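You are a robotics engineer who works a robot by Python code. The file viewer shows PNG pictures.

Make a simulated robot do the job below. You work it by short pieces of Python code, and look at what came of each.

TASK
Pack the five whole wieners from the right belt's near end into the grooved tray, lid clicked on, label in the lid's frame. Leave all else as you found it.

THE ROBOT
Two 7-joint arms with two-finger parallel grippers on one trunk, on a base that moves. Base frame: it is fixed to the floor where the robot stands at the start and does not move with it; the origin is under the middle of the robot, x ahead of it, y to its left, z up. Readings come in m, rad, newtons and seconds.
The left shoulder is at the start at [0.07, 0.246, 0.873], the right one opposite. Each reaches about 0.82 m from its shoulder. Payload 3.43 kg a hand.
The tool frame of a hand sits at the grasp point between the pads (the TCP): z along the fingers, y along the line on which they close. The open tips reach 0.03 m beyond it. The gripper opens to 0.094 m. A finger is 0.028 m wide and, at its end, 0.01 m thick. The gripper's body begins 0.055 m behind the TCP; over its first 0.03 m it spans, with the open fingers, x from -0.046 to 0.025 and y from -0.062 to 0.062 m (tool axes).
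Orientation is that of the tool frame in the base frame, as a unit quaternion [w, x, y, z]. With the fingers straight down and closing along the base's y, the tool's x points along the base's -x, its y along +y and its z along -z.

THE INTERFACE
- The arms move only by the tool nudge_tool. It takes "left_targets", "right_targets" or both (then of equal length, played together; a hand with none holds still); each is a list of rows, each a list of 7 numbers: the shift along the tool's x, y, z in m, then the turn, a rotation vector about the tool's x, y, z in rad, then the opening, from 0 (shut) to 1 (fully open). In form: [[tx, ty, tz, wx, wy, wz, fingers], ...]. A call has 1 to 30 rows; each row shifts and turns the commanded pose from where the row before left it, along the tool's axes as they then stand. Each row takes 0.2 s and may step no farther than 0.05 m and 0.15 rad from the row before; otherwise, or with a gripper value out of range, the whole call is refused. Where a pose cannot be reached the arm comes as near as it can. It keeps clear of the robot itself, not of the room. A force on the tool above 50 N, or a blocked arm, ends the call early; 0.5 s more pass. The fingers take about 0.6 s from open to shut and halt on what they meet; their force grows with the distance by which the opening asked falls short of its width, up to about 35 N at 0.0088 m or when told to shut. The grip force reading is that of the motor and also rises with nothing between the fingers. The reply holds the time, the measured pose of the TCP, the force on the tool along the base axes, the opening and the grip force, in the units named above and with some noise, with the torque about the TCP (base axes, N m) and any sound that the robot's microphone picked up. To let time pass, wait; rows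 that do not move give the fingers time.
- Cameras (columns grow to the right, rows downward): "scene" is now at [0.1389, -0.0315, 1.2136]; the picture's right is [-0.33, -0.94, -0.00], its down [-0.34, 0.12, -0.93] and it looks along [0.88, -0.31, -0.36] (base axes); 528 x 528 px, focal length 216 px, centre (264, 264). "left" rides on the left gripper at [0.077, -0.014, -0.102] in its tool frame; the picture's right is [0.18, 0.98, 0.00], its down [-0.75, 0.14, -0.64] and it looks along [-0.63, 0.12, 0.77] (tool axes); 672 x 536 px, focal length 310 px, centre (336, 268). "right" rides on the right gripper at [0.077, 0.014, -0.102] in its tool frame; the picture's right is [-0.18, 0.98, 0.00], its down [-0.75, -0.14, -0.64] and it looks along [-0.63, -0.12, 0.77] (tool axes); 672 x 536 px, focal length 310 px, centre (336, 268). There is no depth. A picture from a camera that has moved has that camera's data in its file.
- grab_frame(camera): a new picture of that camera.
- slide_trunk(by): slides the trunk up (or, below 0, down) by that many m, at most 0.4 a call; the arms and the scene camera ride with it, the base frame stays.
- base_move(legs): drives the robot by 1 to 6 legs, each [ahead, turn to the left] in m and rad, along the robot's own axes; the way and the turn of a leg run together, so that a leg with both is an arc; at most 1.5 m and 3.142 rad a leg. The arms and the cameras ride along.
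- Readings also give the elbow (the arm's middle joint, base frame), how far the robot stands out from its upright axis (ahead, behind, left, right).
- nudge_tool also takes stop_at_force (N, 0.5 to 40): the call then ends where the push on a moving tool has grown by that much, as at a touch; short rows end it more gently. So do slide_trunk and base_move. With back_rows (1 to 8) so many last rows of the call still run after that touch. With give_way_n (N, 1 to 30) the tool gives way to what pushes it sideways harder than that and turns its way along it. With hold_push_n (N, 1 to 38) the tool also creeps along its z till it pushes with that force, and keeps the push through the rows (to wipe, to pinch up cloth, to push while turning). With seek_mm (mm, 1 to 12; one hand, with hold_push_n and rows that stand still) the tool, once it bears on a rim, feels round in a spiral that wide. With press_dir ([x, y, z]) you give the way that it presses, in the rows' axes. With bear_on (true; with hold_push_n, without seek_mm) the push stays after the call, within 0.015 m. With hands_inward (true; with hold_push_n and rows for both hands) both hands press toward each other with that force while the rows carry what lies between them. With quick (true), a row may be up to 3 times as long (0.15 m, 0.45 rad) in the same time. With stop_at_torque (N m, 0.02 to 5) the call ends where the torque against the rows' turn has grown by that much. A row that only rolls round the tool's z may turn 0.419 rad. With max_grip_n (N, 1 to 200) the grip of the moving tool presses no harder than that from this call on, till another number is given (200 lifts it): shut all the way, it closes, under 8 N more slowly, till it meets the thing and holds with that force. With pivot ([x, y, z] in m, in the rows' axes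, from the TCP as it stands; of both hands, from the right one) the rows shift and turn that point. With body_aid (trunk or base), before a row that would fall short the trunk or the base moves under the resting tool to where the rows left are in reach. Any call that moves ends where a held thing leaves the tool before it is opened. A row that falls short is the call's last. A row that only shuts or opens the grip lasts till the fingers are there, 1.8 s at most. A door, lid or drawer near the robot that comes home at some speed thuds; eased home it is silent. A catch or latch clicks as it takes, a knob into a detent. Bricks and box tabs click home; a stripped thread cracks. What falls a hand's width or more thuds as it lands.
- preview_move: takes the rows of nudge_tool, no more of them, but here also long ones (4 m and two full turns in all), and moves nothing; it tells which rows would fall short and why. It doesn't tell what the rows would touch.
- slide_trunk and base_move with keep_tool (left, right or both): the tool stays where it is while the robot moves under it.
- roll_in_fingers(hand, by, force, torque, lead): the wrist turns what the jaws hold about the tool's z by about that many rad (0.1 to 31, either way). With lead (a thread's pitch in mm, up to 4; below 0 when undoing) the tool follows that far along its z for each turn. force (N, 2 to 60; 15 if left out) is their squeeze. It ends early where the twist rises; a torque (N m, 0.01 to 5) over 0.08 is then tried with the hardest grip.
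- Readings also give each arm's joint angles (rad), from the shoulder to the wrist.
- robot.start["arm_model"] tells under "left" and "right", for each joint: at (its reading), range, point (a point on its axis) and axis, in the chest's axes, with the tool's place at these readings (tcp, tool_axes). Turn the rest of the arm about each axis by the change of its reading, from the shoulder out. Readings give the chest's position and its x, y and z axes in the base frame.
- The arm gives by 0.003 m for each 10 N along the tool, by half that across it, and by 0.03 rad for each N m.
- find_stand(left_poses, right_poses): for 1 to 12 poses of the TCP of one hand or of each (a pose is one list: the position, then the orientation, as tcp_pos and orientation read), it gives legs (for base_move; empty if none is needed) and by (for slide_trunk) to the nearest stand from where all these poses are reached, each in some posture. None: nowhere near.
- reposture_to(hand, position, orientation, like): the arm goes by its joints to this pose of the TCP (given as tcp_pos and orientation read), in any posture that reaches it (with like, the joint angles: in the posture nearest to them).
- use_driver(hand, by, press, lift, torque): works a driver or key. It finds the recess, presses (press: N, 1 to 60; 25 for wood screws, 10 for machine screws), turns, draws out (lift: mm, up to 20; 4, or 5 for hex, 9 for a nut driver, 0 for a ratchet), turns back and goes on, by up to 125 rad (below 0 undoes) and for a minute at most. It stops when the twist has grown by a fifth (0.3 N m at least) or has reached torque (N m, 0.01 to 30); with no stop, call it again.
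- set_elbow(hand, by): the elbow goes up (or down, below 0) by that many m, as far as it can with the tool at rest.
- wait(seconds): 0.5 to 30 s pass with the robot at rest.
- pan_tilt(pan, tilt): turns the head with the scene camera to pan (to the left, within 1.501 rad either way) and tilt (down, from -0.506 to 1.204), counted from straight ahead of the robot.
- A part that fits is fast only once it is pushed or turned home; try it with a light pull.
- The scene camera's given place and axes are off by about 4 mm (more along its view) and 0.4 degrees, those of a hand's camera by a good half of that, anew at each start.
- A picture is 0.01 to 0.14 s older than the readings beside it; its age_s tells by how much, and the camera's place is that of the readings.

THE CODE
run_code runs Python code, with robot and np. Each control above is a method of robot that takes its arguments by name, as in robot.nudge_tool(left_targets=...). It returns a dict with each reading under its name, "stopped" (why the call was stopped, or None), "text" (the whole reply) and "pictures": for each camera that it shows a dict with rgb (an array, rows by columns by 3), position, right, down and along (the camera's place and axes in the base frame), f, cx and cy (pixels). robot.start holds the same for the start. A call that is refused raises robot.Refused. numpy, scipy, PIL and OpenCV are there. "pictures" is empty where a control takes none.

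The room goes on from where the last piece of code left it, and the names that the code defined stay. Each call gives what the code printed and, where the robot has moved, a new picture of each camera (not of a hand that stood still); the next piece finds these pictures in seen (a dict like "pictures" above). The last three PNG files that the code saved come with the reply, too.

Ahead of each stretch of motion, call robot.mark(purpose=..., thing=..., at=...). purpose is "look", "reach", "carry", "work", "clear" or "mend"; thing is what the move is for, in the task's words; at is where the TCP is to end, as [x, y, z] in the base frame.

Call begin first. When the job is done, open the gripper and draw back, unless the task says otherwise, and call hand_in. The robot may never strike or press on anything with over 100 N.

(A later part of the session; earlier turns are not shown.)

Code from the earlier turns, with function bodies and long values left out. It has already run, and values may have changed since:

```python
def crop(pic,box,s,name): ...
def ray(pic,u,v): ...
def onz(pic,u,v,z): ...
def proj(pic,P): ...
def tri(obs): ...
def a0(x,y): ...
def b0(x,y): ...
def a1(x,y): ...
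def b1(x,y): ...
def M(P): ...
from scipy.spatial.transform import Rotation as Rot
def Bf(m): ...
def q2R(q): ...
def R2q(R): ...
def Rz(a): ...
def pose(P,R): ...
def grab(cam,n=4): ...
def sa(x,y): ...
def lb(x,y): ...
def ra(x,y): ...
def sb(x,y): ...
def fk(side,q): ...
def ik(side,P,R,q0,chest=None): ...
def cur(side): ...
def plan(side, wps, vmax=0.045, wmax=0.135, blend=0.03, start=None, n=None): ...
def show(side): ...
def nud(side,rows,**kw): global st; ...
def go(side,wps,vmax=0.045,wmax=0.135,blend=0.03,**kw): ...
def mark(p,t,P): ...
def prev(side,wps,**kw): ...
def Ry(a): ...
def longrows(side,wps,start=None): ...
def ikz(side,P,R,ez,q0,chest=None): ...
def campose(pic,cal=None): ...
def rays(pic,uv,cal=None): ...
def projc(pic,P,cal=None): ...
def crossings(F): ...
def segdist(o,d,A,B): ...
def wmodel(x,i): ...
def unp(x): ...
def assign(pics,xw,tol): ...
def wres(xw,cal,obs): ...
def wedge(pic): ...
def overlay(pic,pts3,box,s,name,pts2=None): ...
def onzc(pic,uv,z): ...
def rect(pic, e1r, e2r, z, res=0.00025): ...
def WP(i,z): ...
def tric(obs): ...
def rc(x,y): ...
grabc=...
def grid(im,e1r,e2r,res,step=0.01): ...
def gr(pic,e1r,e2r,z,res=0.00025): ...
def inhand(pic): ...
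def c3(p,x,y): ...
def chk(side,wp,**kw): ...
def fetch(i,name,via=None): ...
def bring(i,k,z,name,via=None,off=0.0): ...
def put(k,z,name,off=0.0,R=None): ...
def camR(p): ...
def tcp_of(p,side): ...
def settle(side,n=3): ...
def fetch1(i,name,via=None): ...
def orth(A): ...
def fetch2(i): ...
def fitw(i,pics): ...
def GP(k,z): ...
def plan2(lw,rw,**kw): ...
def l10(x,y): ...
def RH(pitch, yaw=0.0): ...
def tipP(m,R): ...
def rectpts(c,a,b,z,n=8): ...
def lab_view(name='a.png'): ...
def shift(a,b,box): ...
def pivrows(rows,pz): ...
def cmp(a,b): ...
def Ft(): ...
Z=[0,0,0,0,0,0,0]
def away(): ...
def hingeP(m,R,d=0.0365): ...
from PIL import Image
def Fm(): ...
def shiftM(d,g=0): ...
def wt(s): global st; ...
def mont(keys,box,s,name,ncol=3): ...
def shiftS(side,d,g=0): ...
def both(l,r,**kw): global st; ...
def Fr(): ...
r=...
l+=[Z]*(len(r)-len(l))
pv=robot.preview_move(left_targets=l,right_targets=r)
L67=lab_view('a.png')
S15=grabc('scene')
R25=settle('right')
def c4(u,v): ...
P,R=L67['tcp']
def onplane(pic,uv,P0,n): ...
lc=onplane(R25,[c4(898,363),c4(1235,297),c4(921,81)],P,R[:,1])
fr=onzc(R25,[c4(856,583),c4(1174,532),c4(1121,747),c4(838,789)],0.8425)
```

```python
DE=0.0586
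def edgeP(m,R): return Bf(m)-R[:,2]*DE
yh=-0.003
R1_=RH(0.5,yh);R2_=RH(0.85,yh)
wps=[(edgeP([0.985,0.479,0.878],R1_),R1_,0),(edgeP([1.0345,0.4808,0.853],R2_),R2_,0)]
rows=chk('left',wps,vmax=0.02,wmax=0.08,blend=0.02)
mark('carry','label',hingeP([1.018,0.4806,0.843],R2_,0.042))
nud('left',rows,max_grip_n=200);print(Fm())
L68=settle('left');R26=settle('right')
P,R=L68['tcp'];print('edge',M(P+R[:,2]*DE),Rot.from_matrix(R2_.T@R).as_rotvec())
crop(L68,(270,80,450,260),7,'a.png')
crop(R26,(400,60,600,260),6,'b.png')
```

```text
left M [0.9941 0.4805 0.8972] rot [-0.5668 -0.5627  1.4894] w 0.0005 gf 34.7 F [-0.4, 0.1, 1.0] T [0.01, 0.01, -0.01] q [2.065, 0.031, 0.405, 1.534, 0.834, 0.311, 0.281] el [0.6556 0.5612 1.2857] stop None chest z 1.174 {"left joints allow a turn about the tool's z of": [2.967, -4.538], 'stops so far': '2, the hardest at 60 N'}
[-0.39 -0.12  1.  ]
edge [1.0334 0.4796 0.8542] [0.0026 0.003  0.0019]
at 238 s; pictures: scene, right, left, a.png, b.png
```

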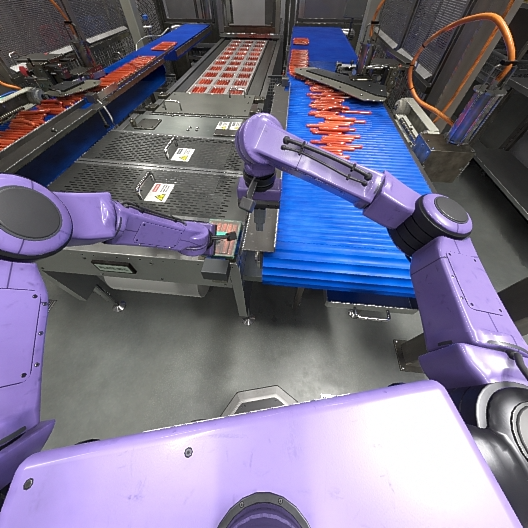

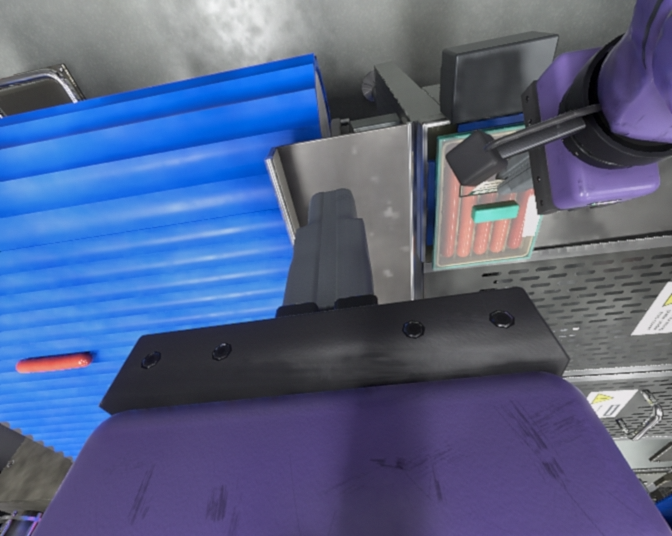

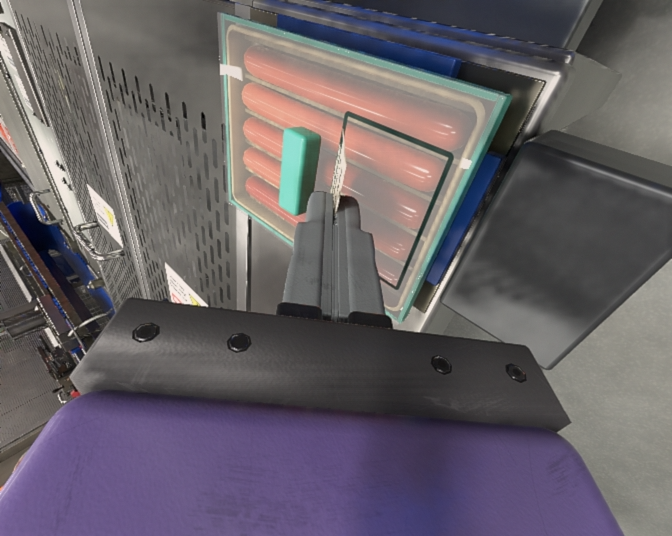

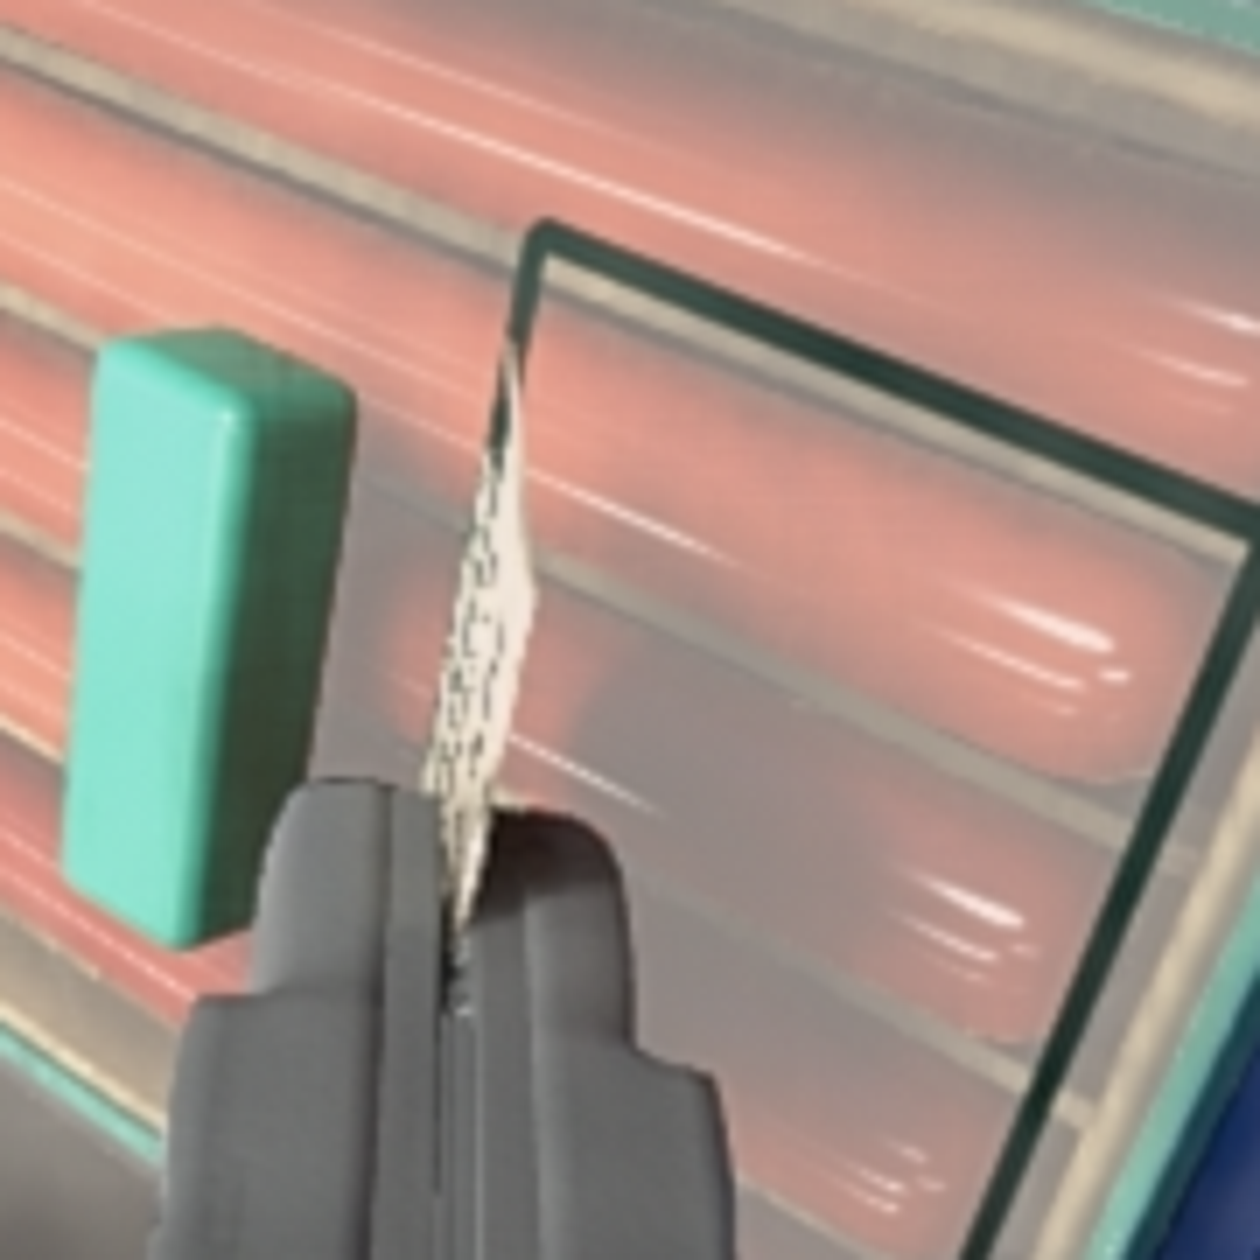

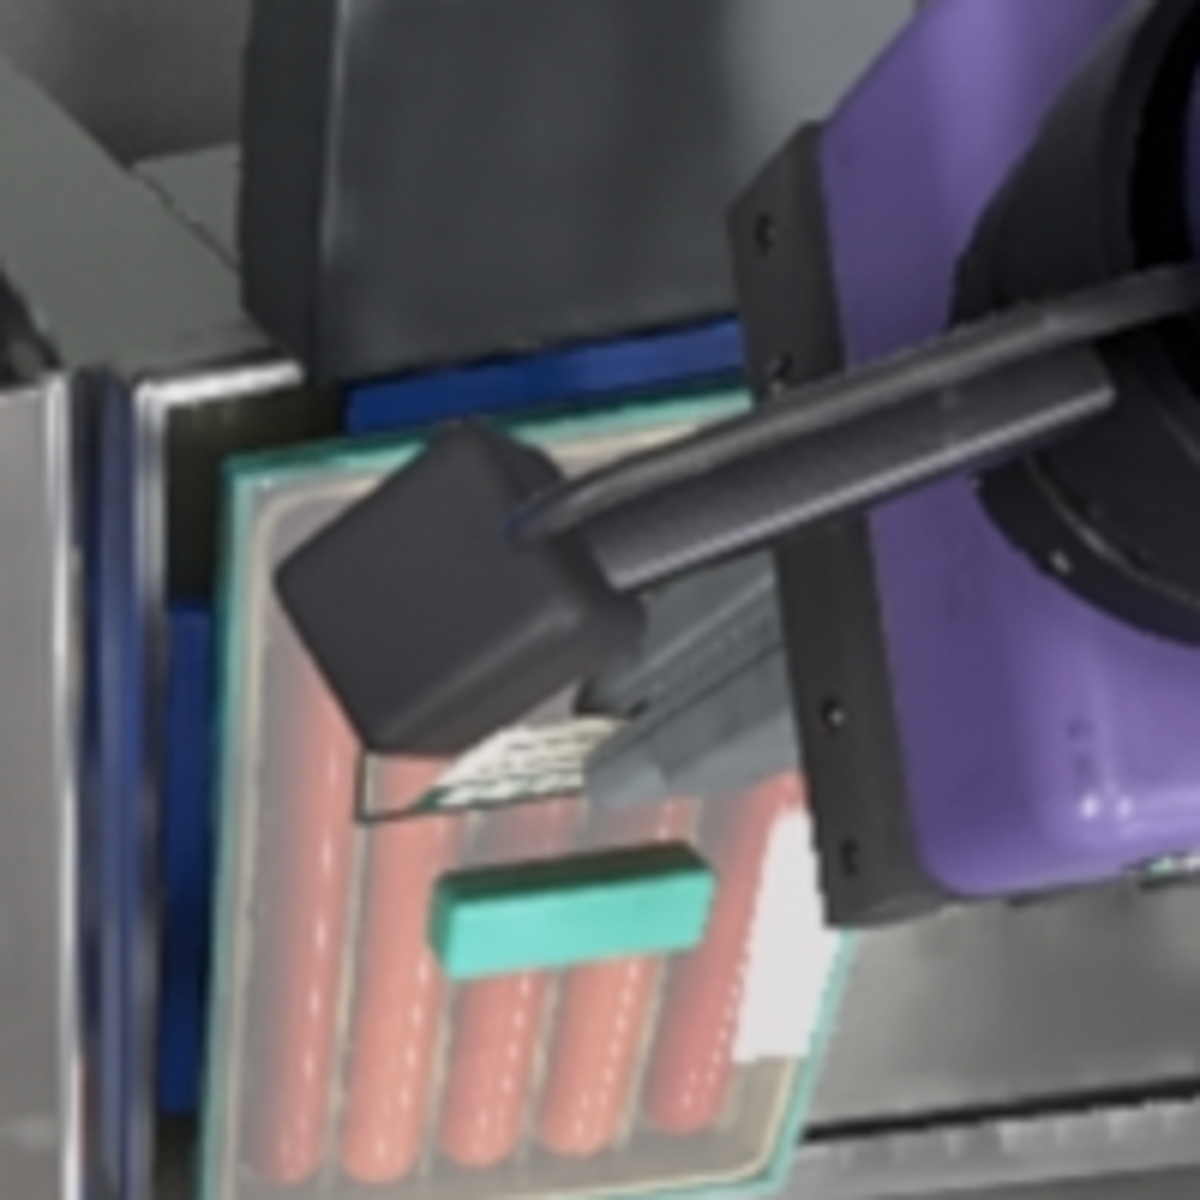

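```python
im=gr(L68,(0.965,1.06),(0.425,0.535),0.8425,res=0.0001)
(im if isinstance(im,Image.Image) else Image.fromarray(im)).save('a.png')
crop(L68,(330,100,470,300),6,'b.png')
for z in (0.840,0.8425,0.845):
    fr=np.array([M(x) for x in onzc(L68,[(347.1,114.0),(452.5,153.8),(398.3,288)],z)]);print(z,fr.round(4).tolist(),np.linalg.norm(fr[0]-fr[1]),np.linalg.norm(fr[1]-fr[2]))
print('label far right corner',M(P+R@np.array([0.0353,0,0.0588])), projc(L68,P+R@np.array([0.0353,0,0.0588])),(270+510/7,80+337/7))
```

```text
0.84 [[1.0434, 0.4414, 0.84], [0.9825, 0.4401, 0.84], [0.9815, 0.5213, 0.84]] 0.06094311874687413 0.0812366912459383
0.8425 [[1.0415, 0.4407, 0.8425], [0.9817, 0.4394, 0.8425], [0.9807, 0.5192, 0.8425]] 0.05987119723135185 0.07980782841471291
0.845 [[1.0397, 0.4401, 0.845], [0.9809, 0.4387, 0.845], [0.9799, 0.5171, 0.845]] 0.05879927571582923 0.0783789655834872
label far right corner [1.0333 0.4443 0.8541] [[343.5796 128.4914]] (342.8571428571429, 128.14285714285714)
at 238 s; pictures: a.png, b.png
```

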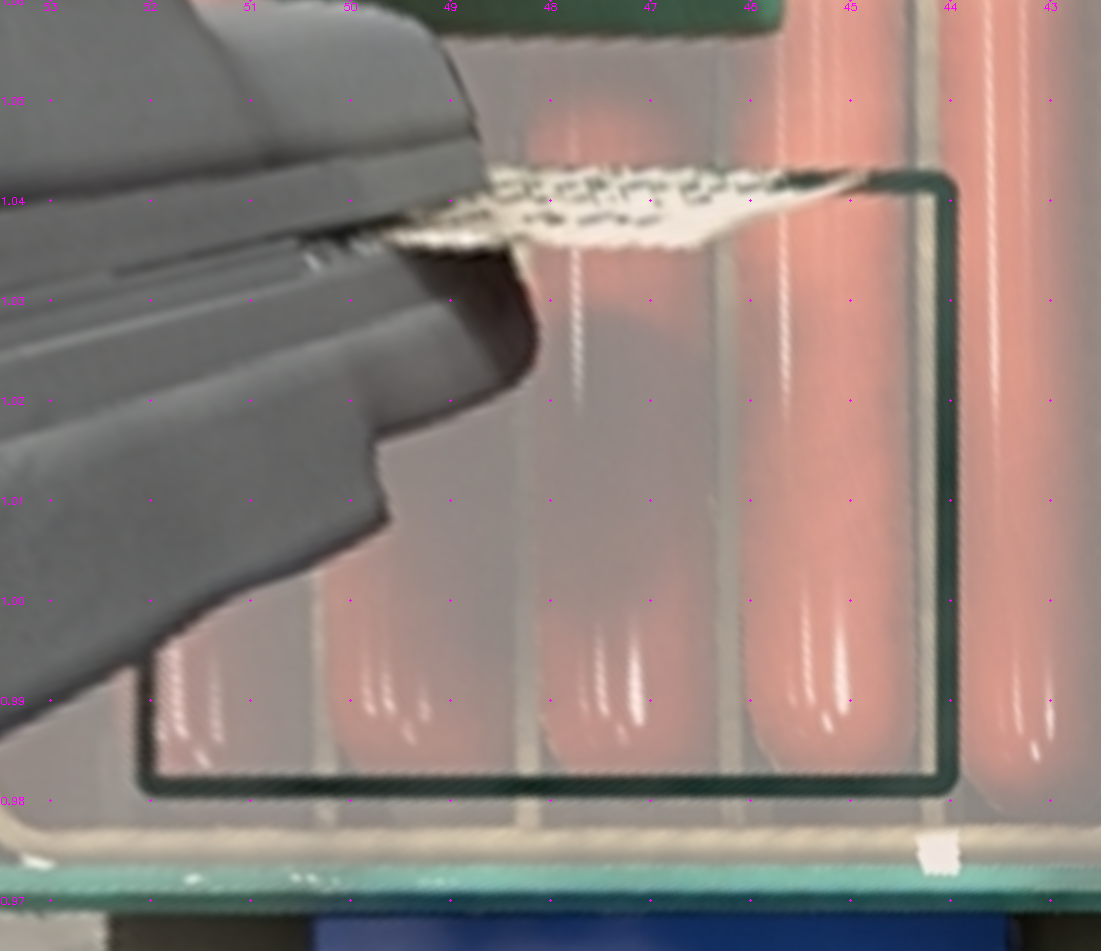

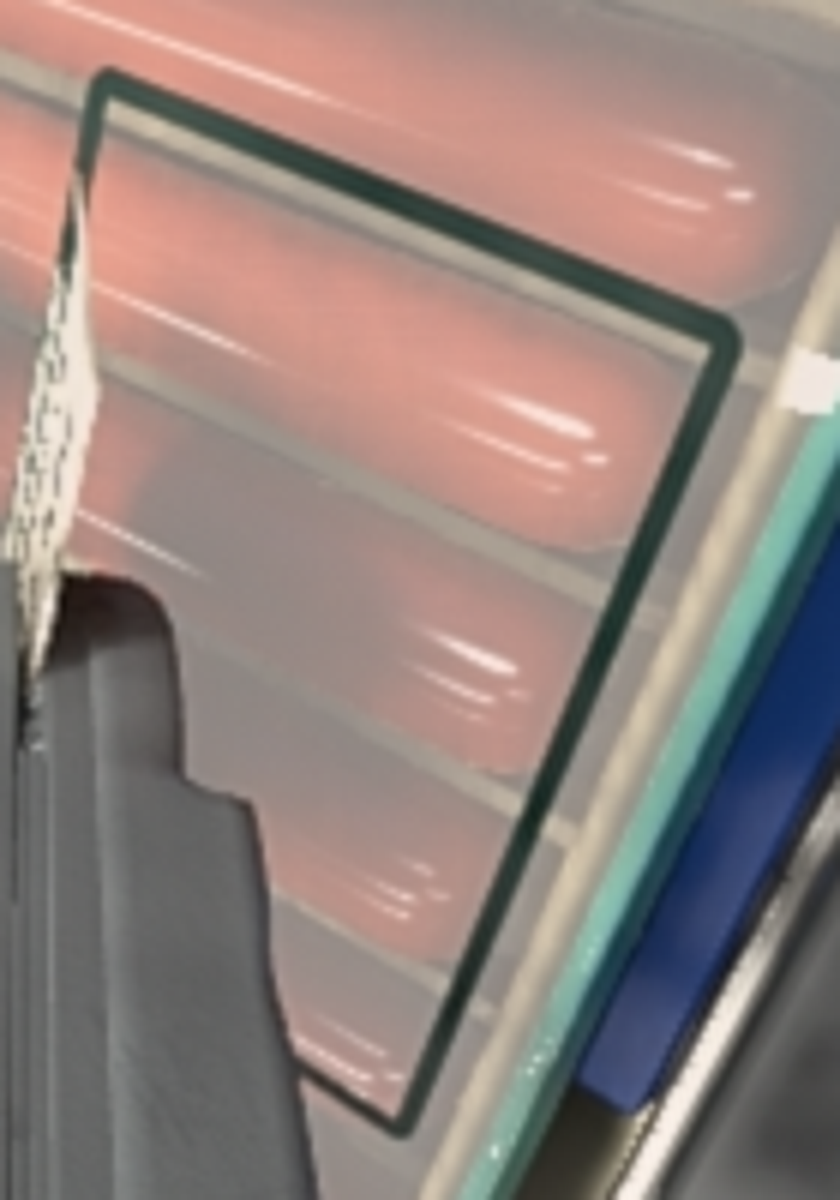

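```python
def arc(a0,a1,n):
    A=np.linspace(a0,a1,n+1);p=np.c_[-0.0167*np.cos(A),0*A,0.0167*np.sin(A)];return [shiftM(d) for d in np.diff(p,axis=0)]
rows=[shiftM([0.0022,0.0006,-0.003]),shiftM([0.0011,0.0002,-0.0045]),shiftM([0,0,-0.0039])]+arc(0.85,0.45,3)
nud('left',rows,stop_at_force=4);print(Fm())
def look2():
    L=settle('left');Rr=settle('right')
    P,R=L['tcp'];print('tip',M(P+R[:,2]*0.03),'far hinge',M(P+R[:,2]*0.0419),Rot.from_matrix(R2_.T@R).as_rotvec())
    tgt=[Bf([1.0117+a,0.4804+b,0.8428]) for a in (-0.025,-0.0083,0.0083,0.025) for b in (-0.035,0.035)]
    overlay(L,tgt,(270,80,470,300),6,'a.png');crop(Rr,(430,110,560,240),9,'b.png');return L,Rr
L69,R27=look2()
```

```text
left M [0.9926 0.4809 0.8817] rot [-0.5668 -0.5627  1.4894] w 0.0005 gf 35.0 F [-0.1, -0.2, -0.6] T [-0.03, 0.01, -0.01] q [2.016, 0.051, 0.424, 1.517, 0.766, 0.342, 0.297] el [0.6588 0.5658 1.2751] stop None chest z 1.174 {"left joints allow a turn about the tool's z of": [2.793, -4.538], 'stops so far': '2, the hardest at 60 N'}
[ 0.02 -0.22 -0.6 ]
tip [1.0132 0.4803 0.8607] far hinge [1.0211 0.4802 0.8517] [0.0026 0.0018 0.0036]
at 239 s; pictures: scene, left, a.png, b.png
```

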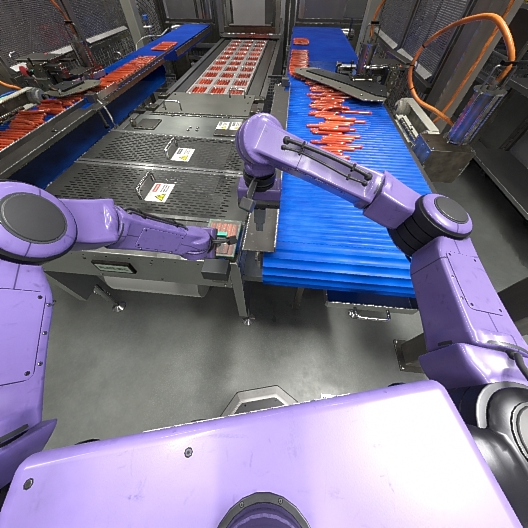

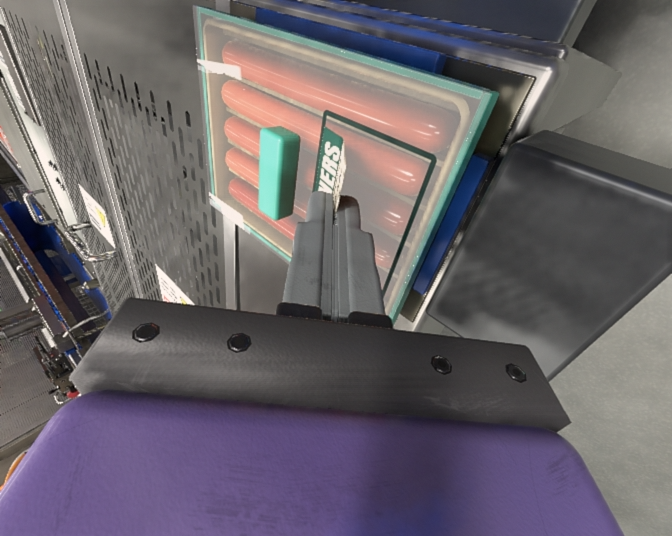

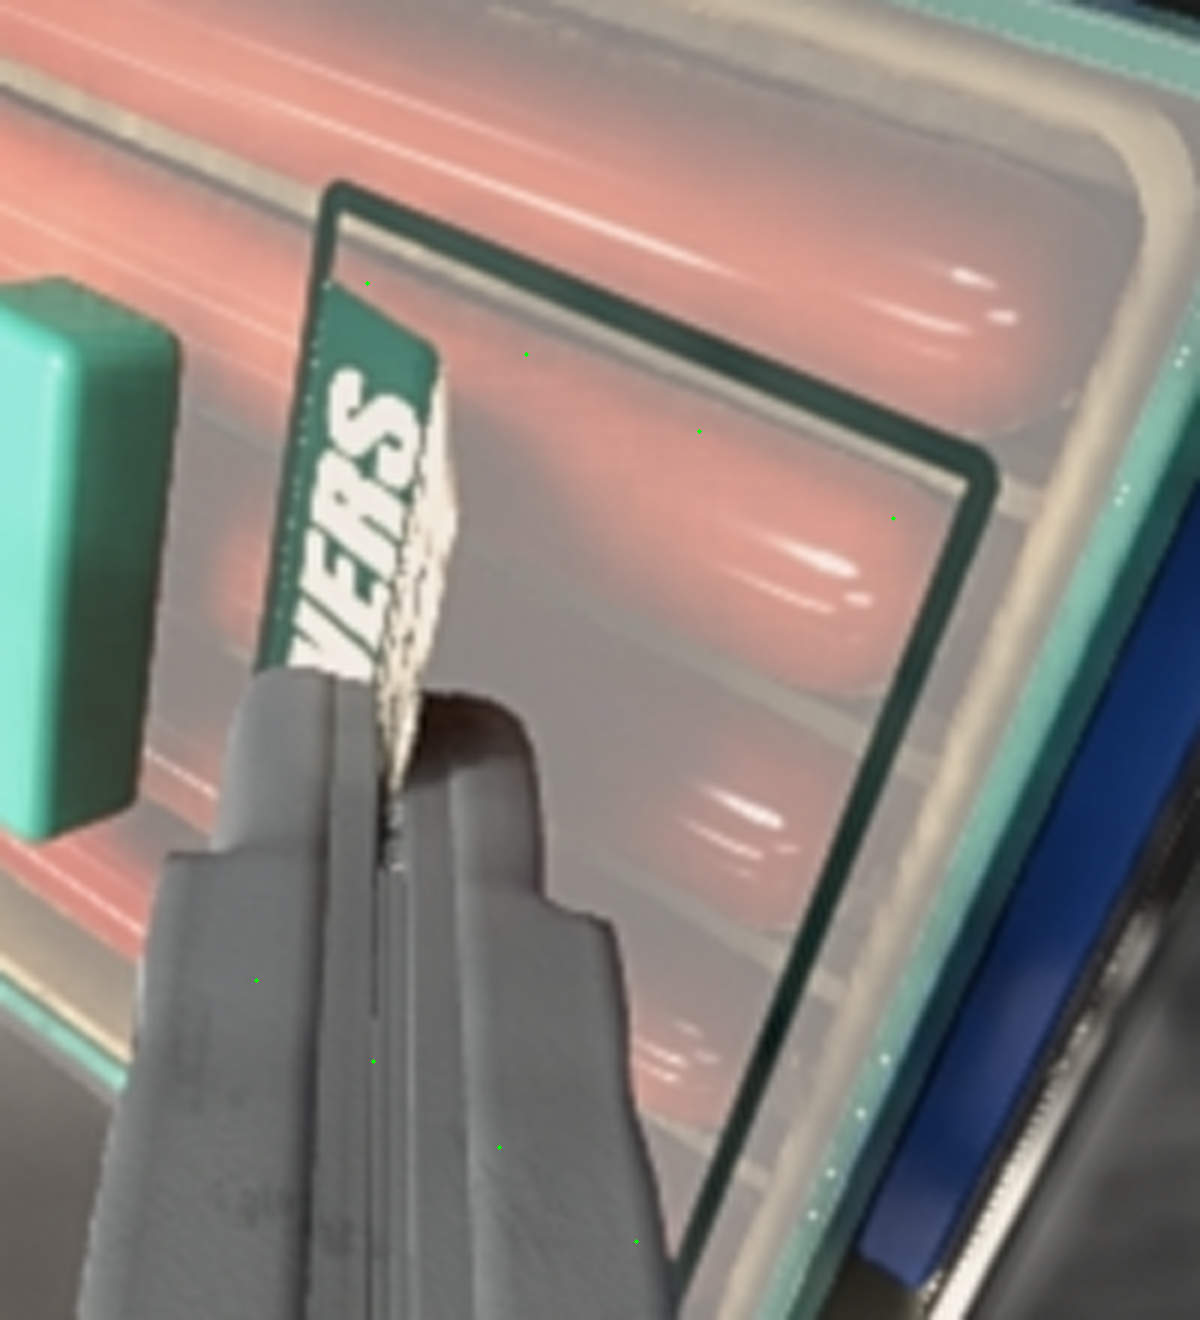

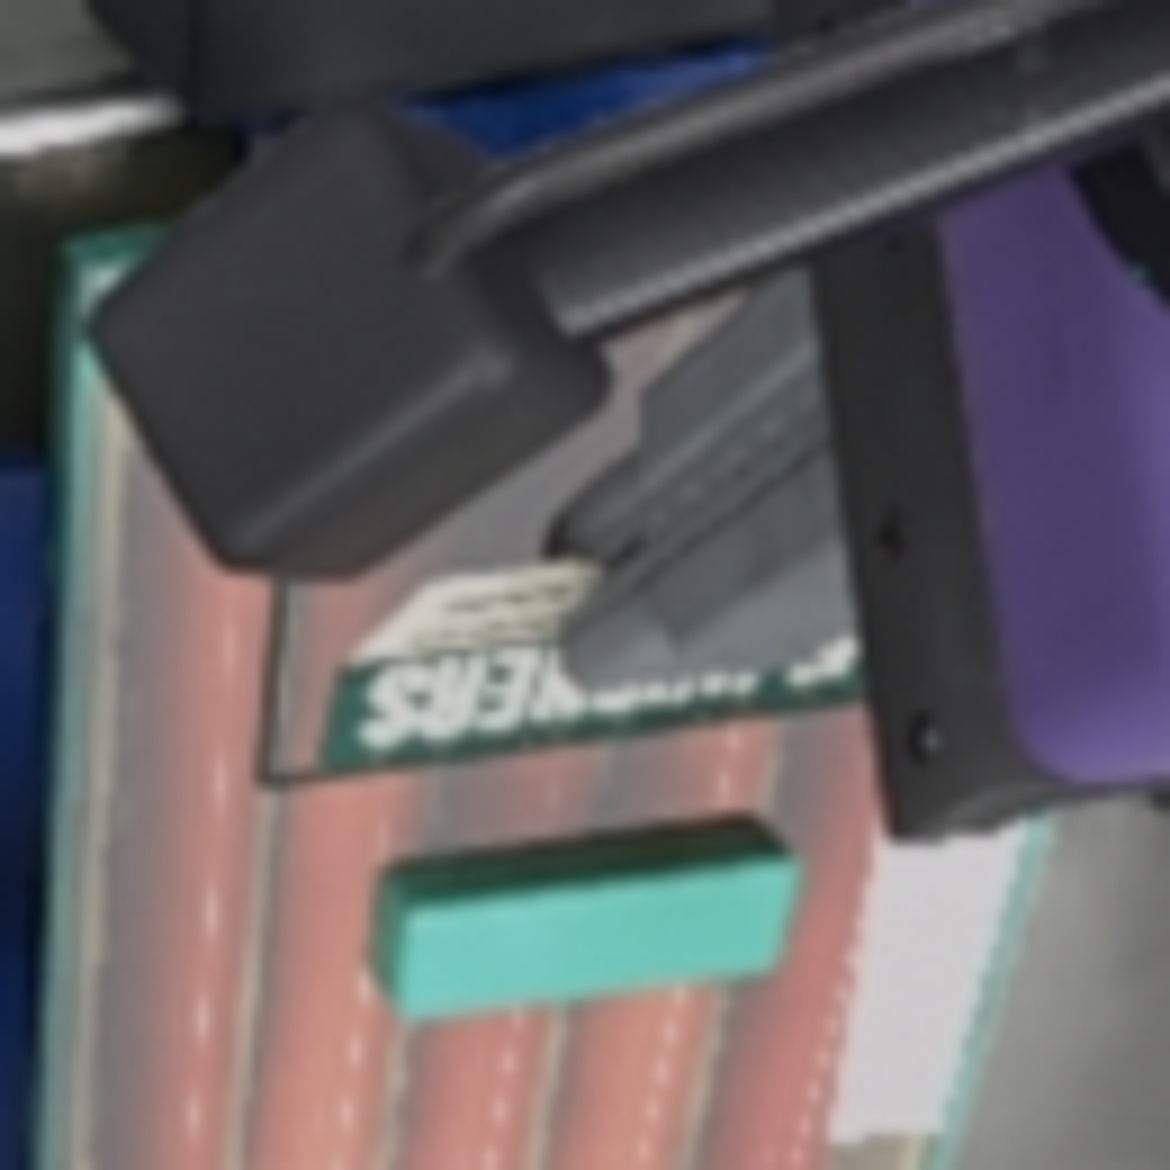

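```python
P,R=L69['tcp']
X=onplane(L69,[(324.5,126.7),(270+438/6,80+352/6),(270+458/6,80+512/6)],P+R[:,0]*0.0355,R[:,0]);print(np.array([M(x) for x in X]));print((X-P)@R, np.linalg.norm(X[0]-X[1]))
print(M(onzc(L69,[(324.5,126.7)],0.8428)[0]),M(onzc(L69,[(270+335/6,80+198/6)],0.8425)[0]))
print(M(onzc(R27,[(465.1,194.7)],0.8428)[0]),M(onzc(R27,[(430+268/9,110+780/9)],0.8425)[0]))
crop(L69,(310,105,370,200),12,'a.png')
```

```text
[[1.0364 0.4446 0.8482]
 [1.0216 0.4447 0.852 ]
 [1.0009 0.4448 0.8745]]
[[ 0.0355 -0.0094  0.0549]
 [ 0.0355 -0.0007  0.0422]
 [ 0.0355 -0.0001  0.0116]] 0.015355658107458557
[1.041  0.4465 0.8428] [1.0417 0.4404 0.8425]
[1.037  0.4465 0.8428] [1.0387 0.4407 0.8425]
at 239 s; pictures: a.png
```

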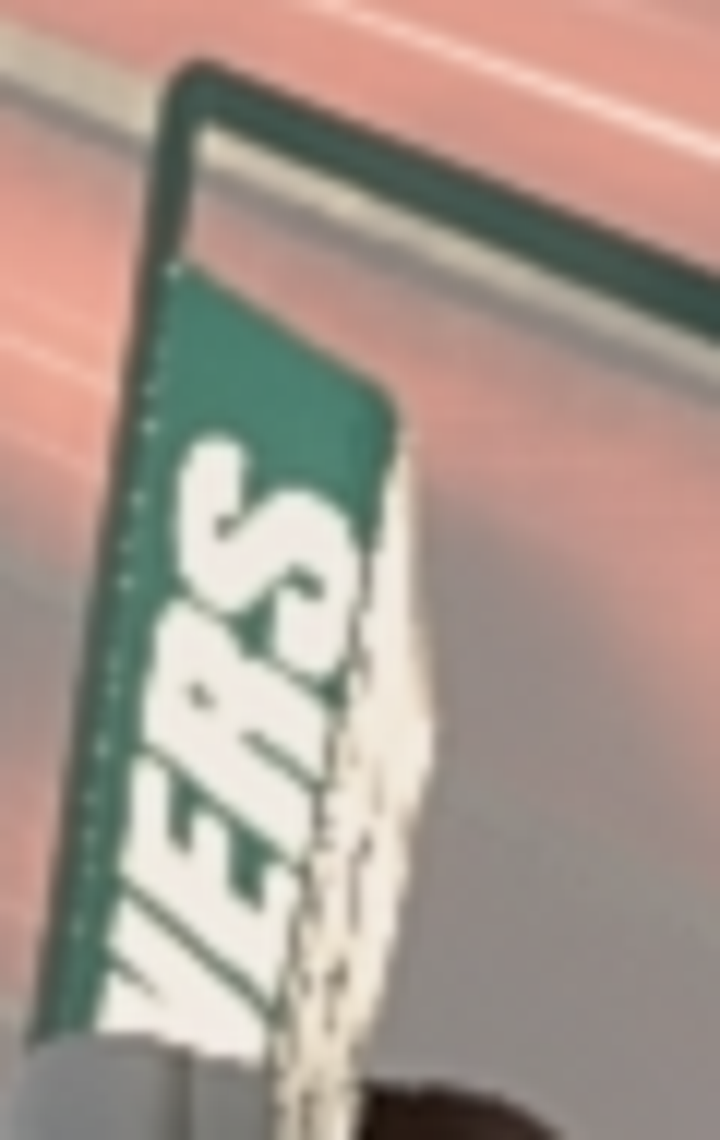

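```python
X,e=tric([(L67,364.2,91.7),(L68,347.1,114.0),(L69,270+335/6,80+198/6)]);print(M(X),e)
rows=[shiftM([-0.0007,0,-0.002]),shiftM([-0.0005,0,-0.002]),shiftM([0,0,-0.0015])]
nud('left',rows,stop_at_force=3);print(Fm())
L70,R28=look2()
```

```text
[1.0411 0.4404 0.8432] [array([ 0.1, -0.1]), array([-0. , -0.3]), array([0. , 0.5])]
left M [0.9917 0.4823 0.8767] rot [-0.5677 -0.5648  1.4862] w 0.0005 gf 34.8 F [0.4, -0.3, 1.7] T [-0.09, -0.02, 0.02] q [1.998, 0.061, 0.431, 1.513, 0.738, 0.353, 0.302] el [0.6586 0.5698 1.2711] stop None chest z 1.1741 {"left joints allow a turn about the tool's z of": [2.793, -4.538], 'stops so far': '2, the hardest at 60 N'}
[ 0.5  -0.05  1.7 ]
tip [1.0119 0.4824 0.8539] far hinge [1.0198 0.4824 0.845 ] [0.0025 0.0025 0.0017]
at 240 s; pictures: scene, left, a.png, b.png
```

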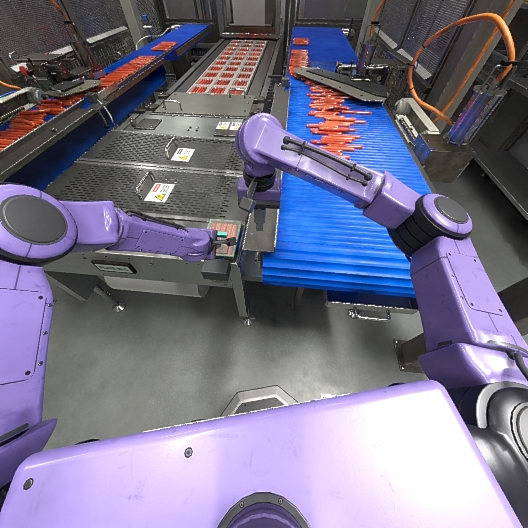

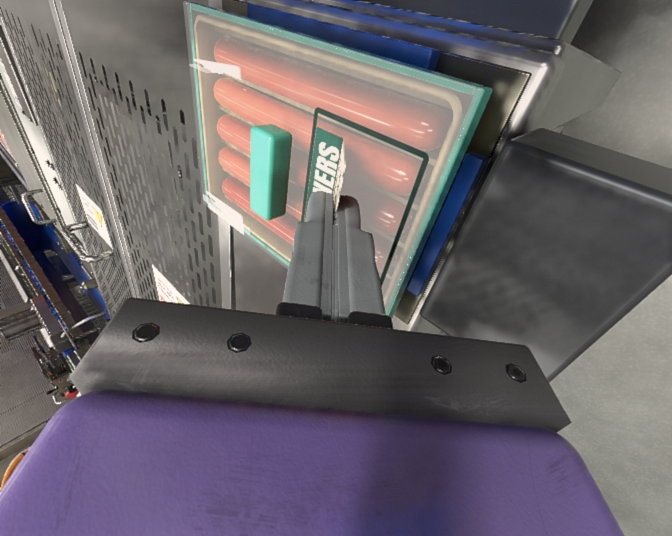

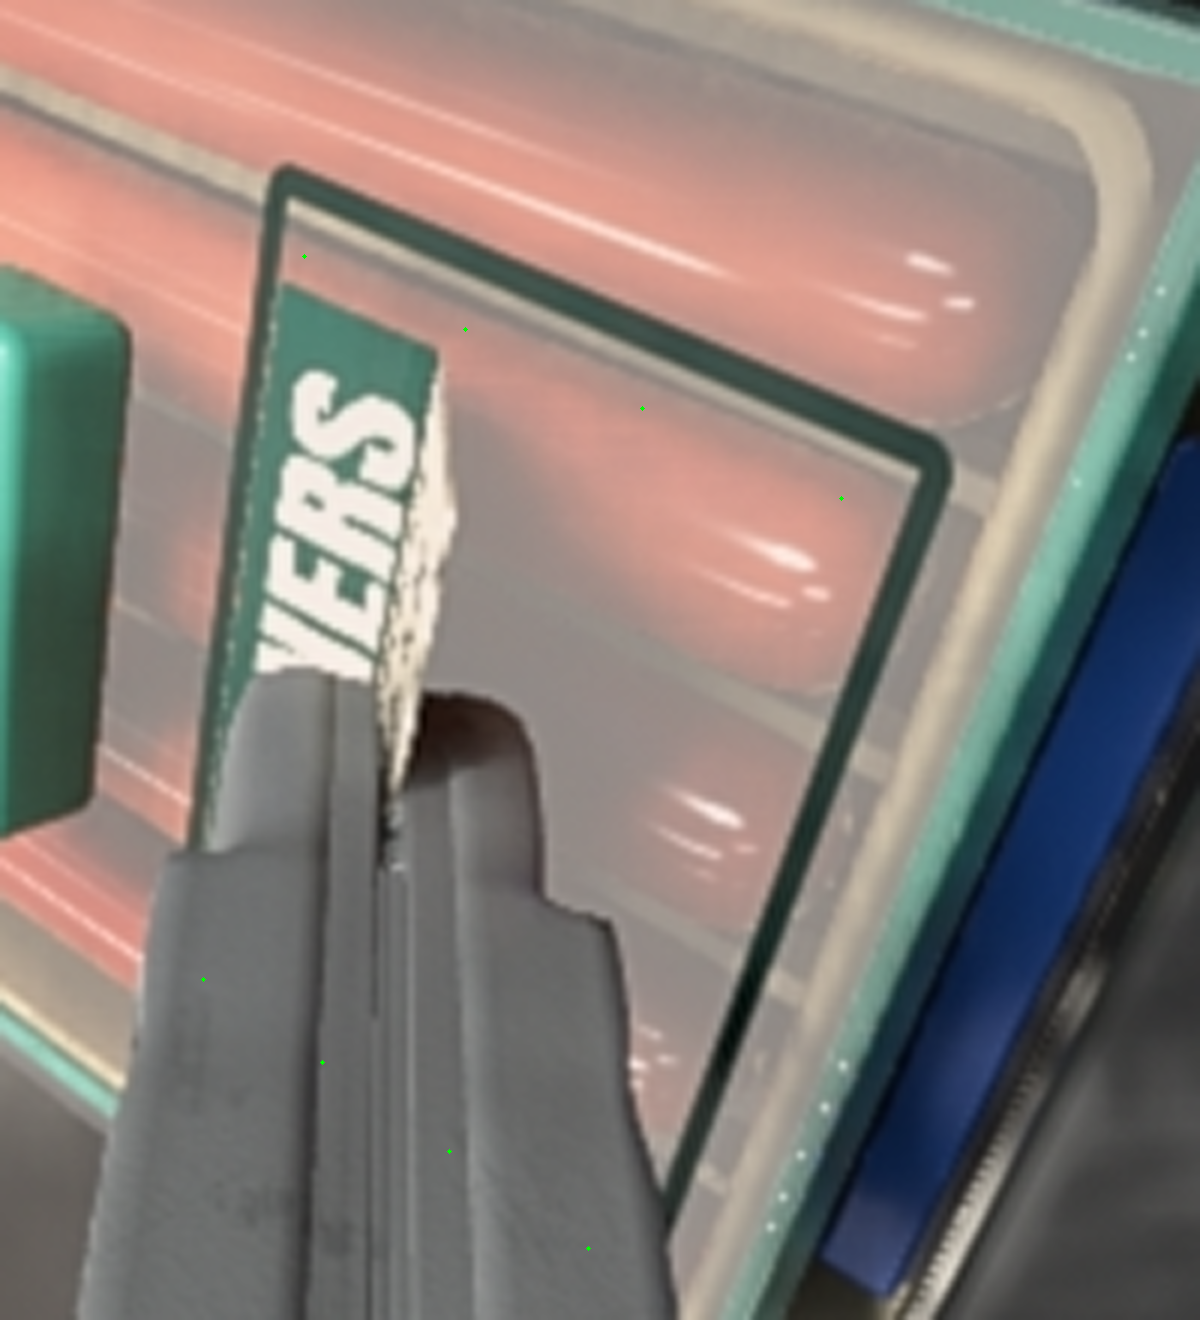

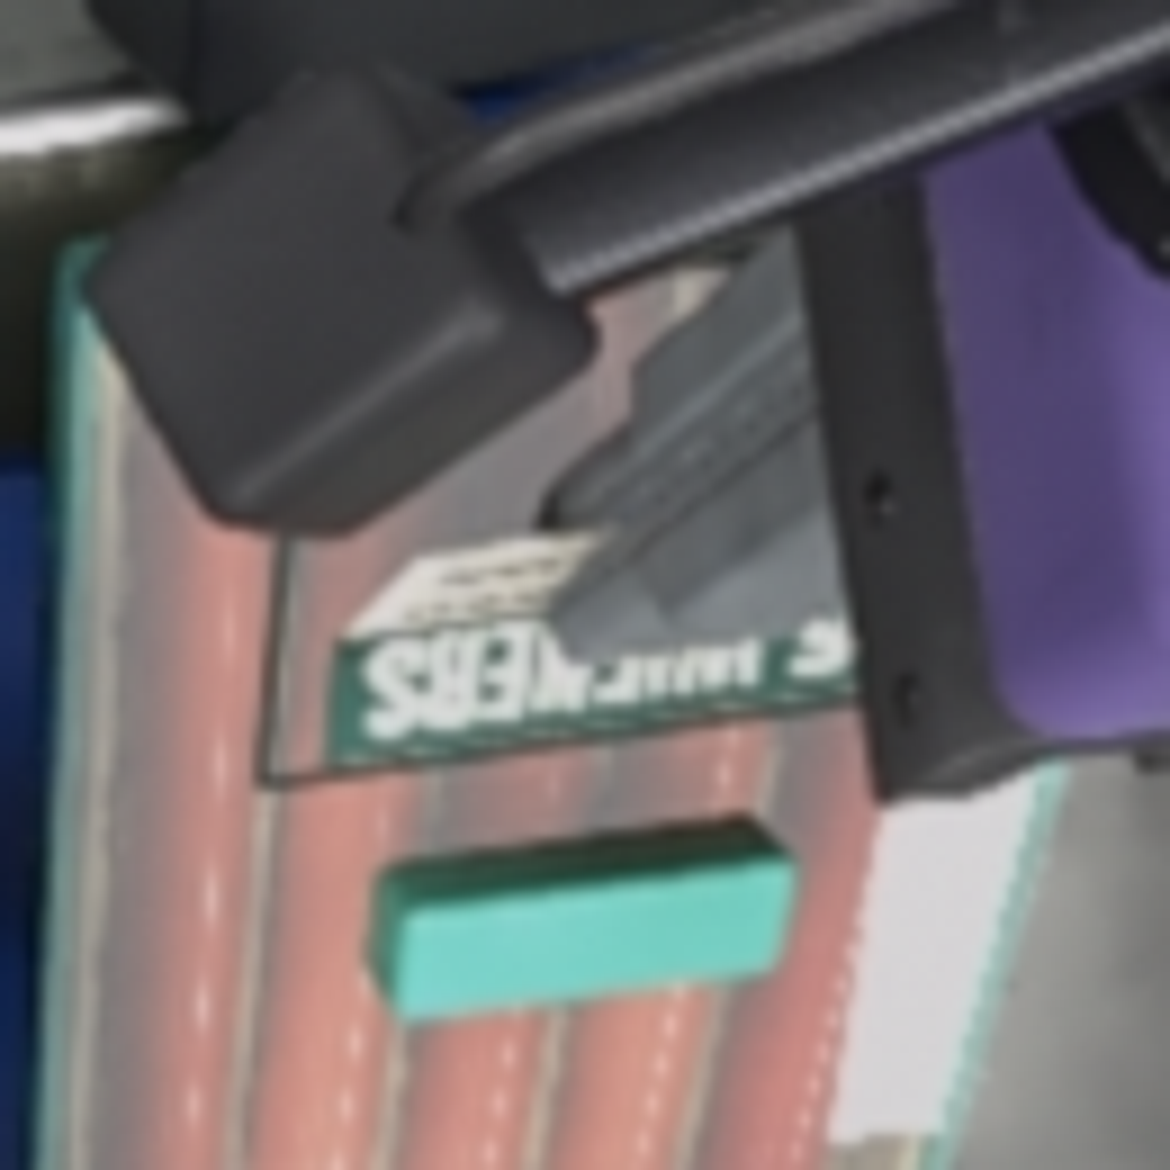

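```python
nud('left',[shiftM([-0.0007,-0.0015,0]),Z,Z]);print(Fm())
L71,R29=look2()
```

```text
left M [0.9912 0.4808 0.8761] rot [-0.5703 -0.5659  1.4867] w 0.0005 gf 34.7 F [1.9, 1.1, 2.2] T [-0.04, -0.03, 0.07] q [1.998, 0.063, 0.436, 1.518, 0.728, 0.363, 0.305] el [0.6603 0.5663 1.2699] stop None chest z 1.174 {'left_mean force': [1.16, 0.96, 1.96], 'right_mean force': [0.3, 0.02, -0.14], "left joints allow a turn about the tool's z of": [2.793, -4.538], 'stops so far': '2, the hardest at 60 N'}
[0.5  1.42 1.96]
tip [1.012  0.4811 0.8546] far hinge [1.0198 0.4811 0.8457] [ 0.0035 -0.      0.0004]
at 241 s; pictures: scene, a.png, b.png
```

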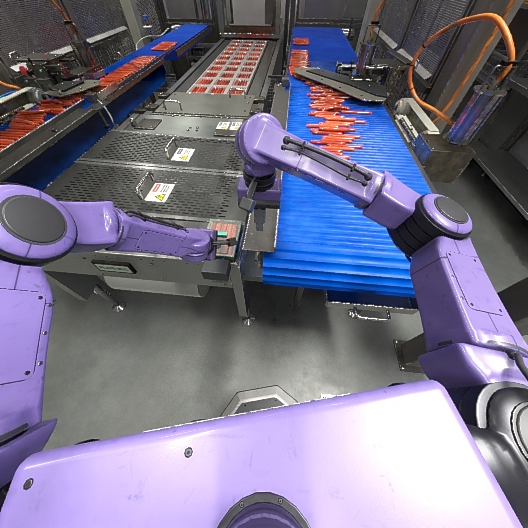

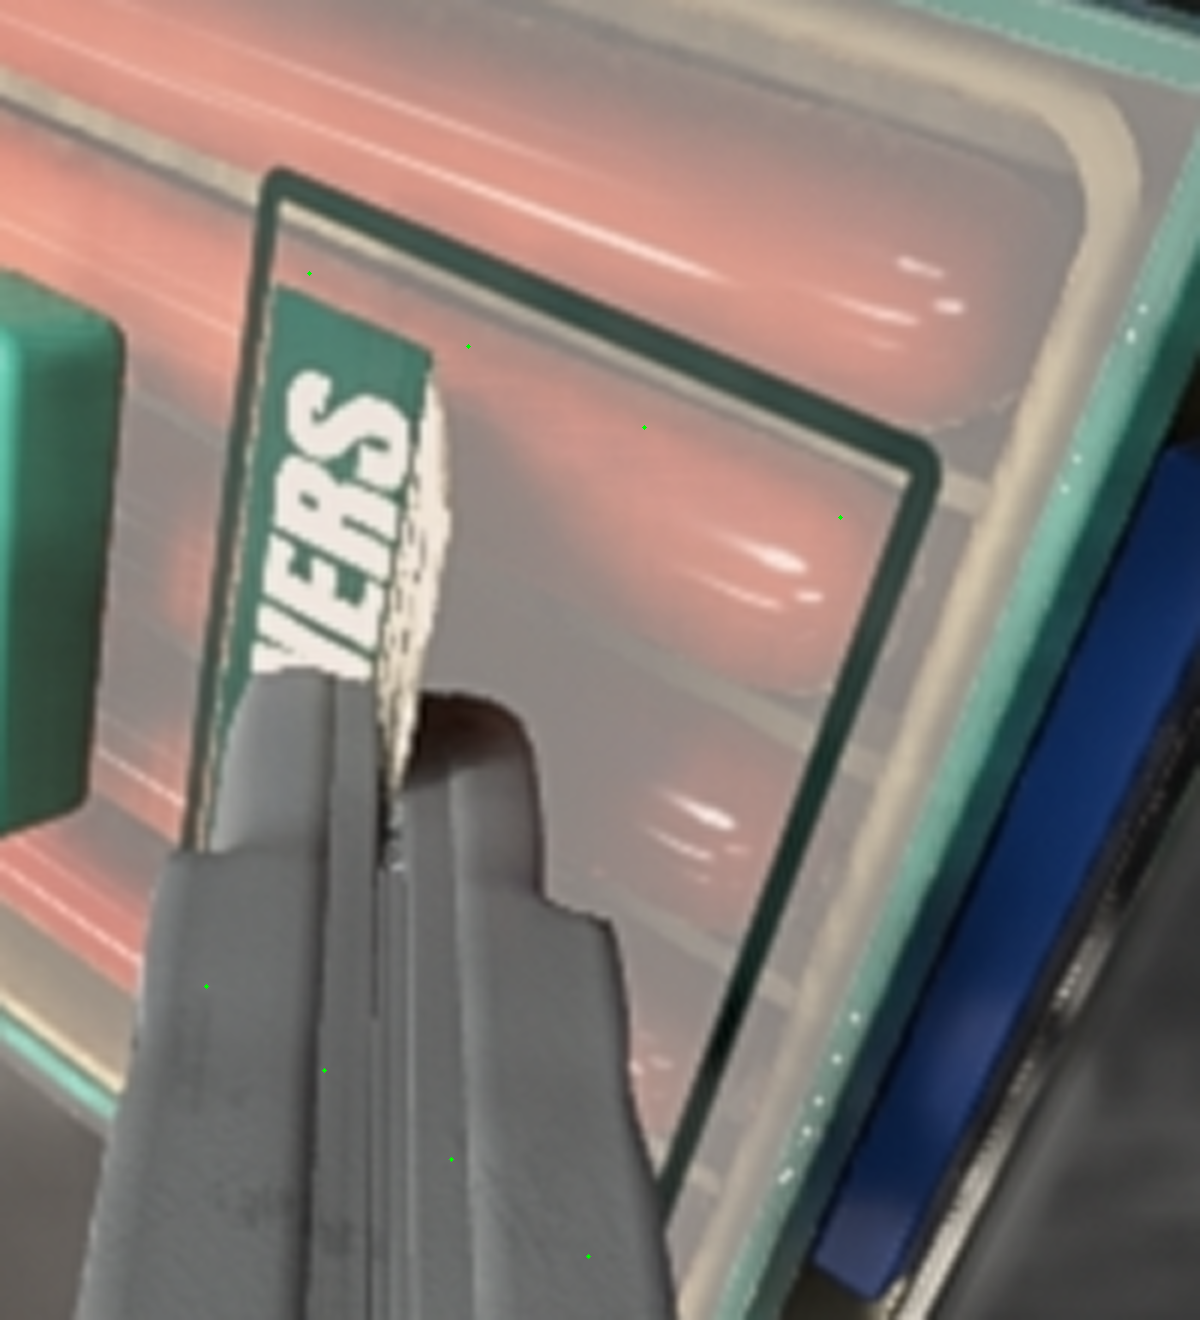

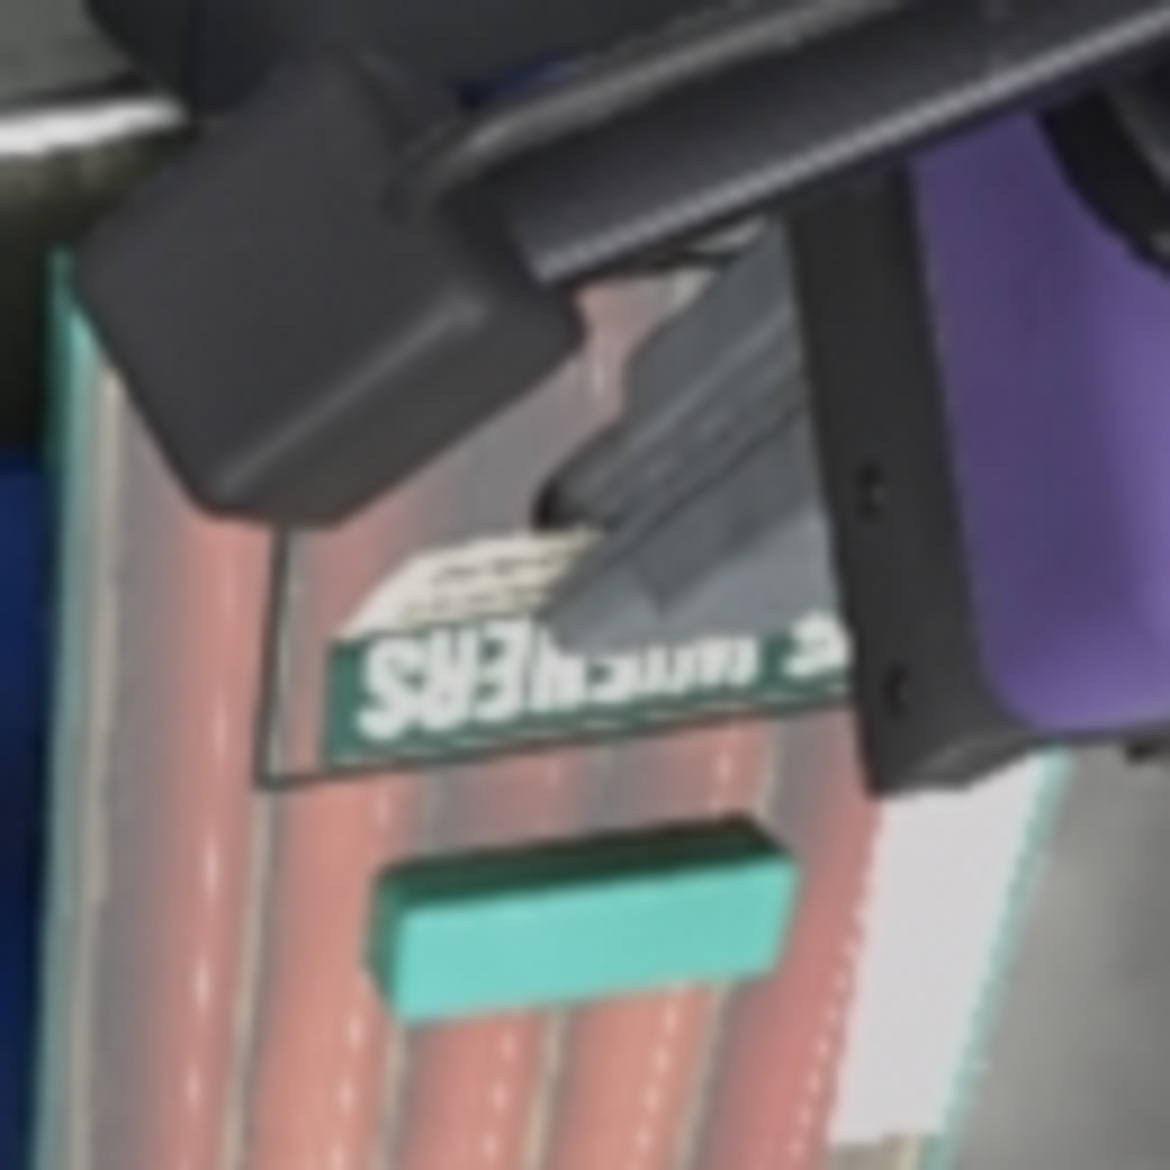

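```python
P,R=cur('left')
mark('clear','label',P-R[:,2]*0.03)
rows=[[0,0,0,0,0,0,0.07],[0,0.001,-0.004,0,0,0,0.07],[0,0.002,-0.008,0,0,0,0.07],[0,0.003,-0.009,0,0,0,0.07],[0,0.002,-0.006,0,0,0,0.07]]
nud('left',rows);print(Fm())
L72,R30=look2()
im=gr(L72,(0.965,1.06),(0.425,0.535),0.8432,res=0.0001)
(im if isinstance(im,Image.Image) else Image.fromarray(im)).save('c.png')
```

```text
left M [0.9666 0.4785 0.8911] rot [-0.5703 -0.5659  1.4867] w 0.0065 gf 0.0 F [-0.1, -0.2, -0.8] T [-0.01, 0.02, -0.01] q [2.066, 0.12, 0.461, 1.655, 0.651, 0.429, 0.328] el [0.6475 0.5801 1.2857] stop None chest z 1.174 {"left joints allow a turn about the tool's z of": [2.443, -4.538], 'stops so far': '2, the hardest at 60 N'}
[ 0.02 -0.22 -0.8 ]
tip [0.9867 0.479  0.8684] far hinge [0.9946 0.479  0.8595] [0.0048 0.0014 0.0013]
at 243 s; pictures: scene, left, a.png, b.png, c.png
```

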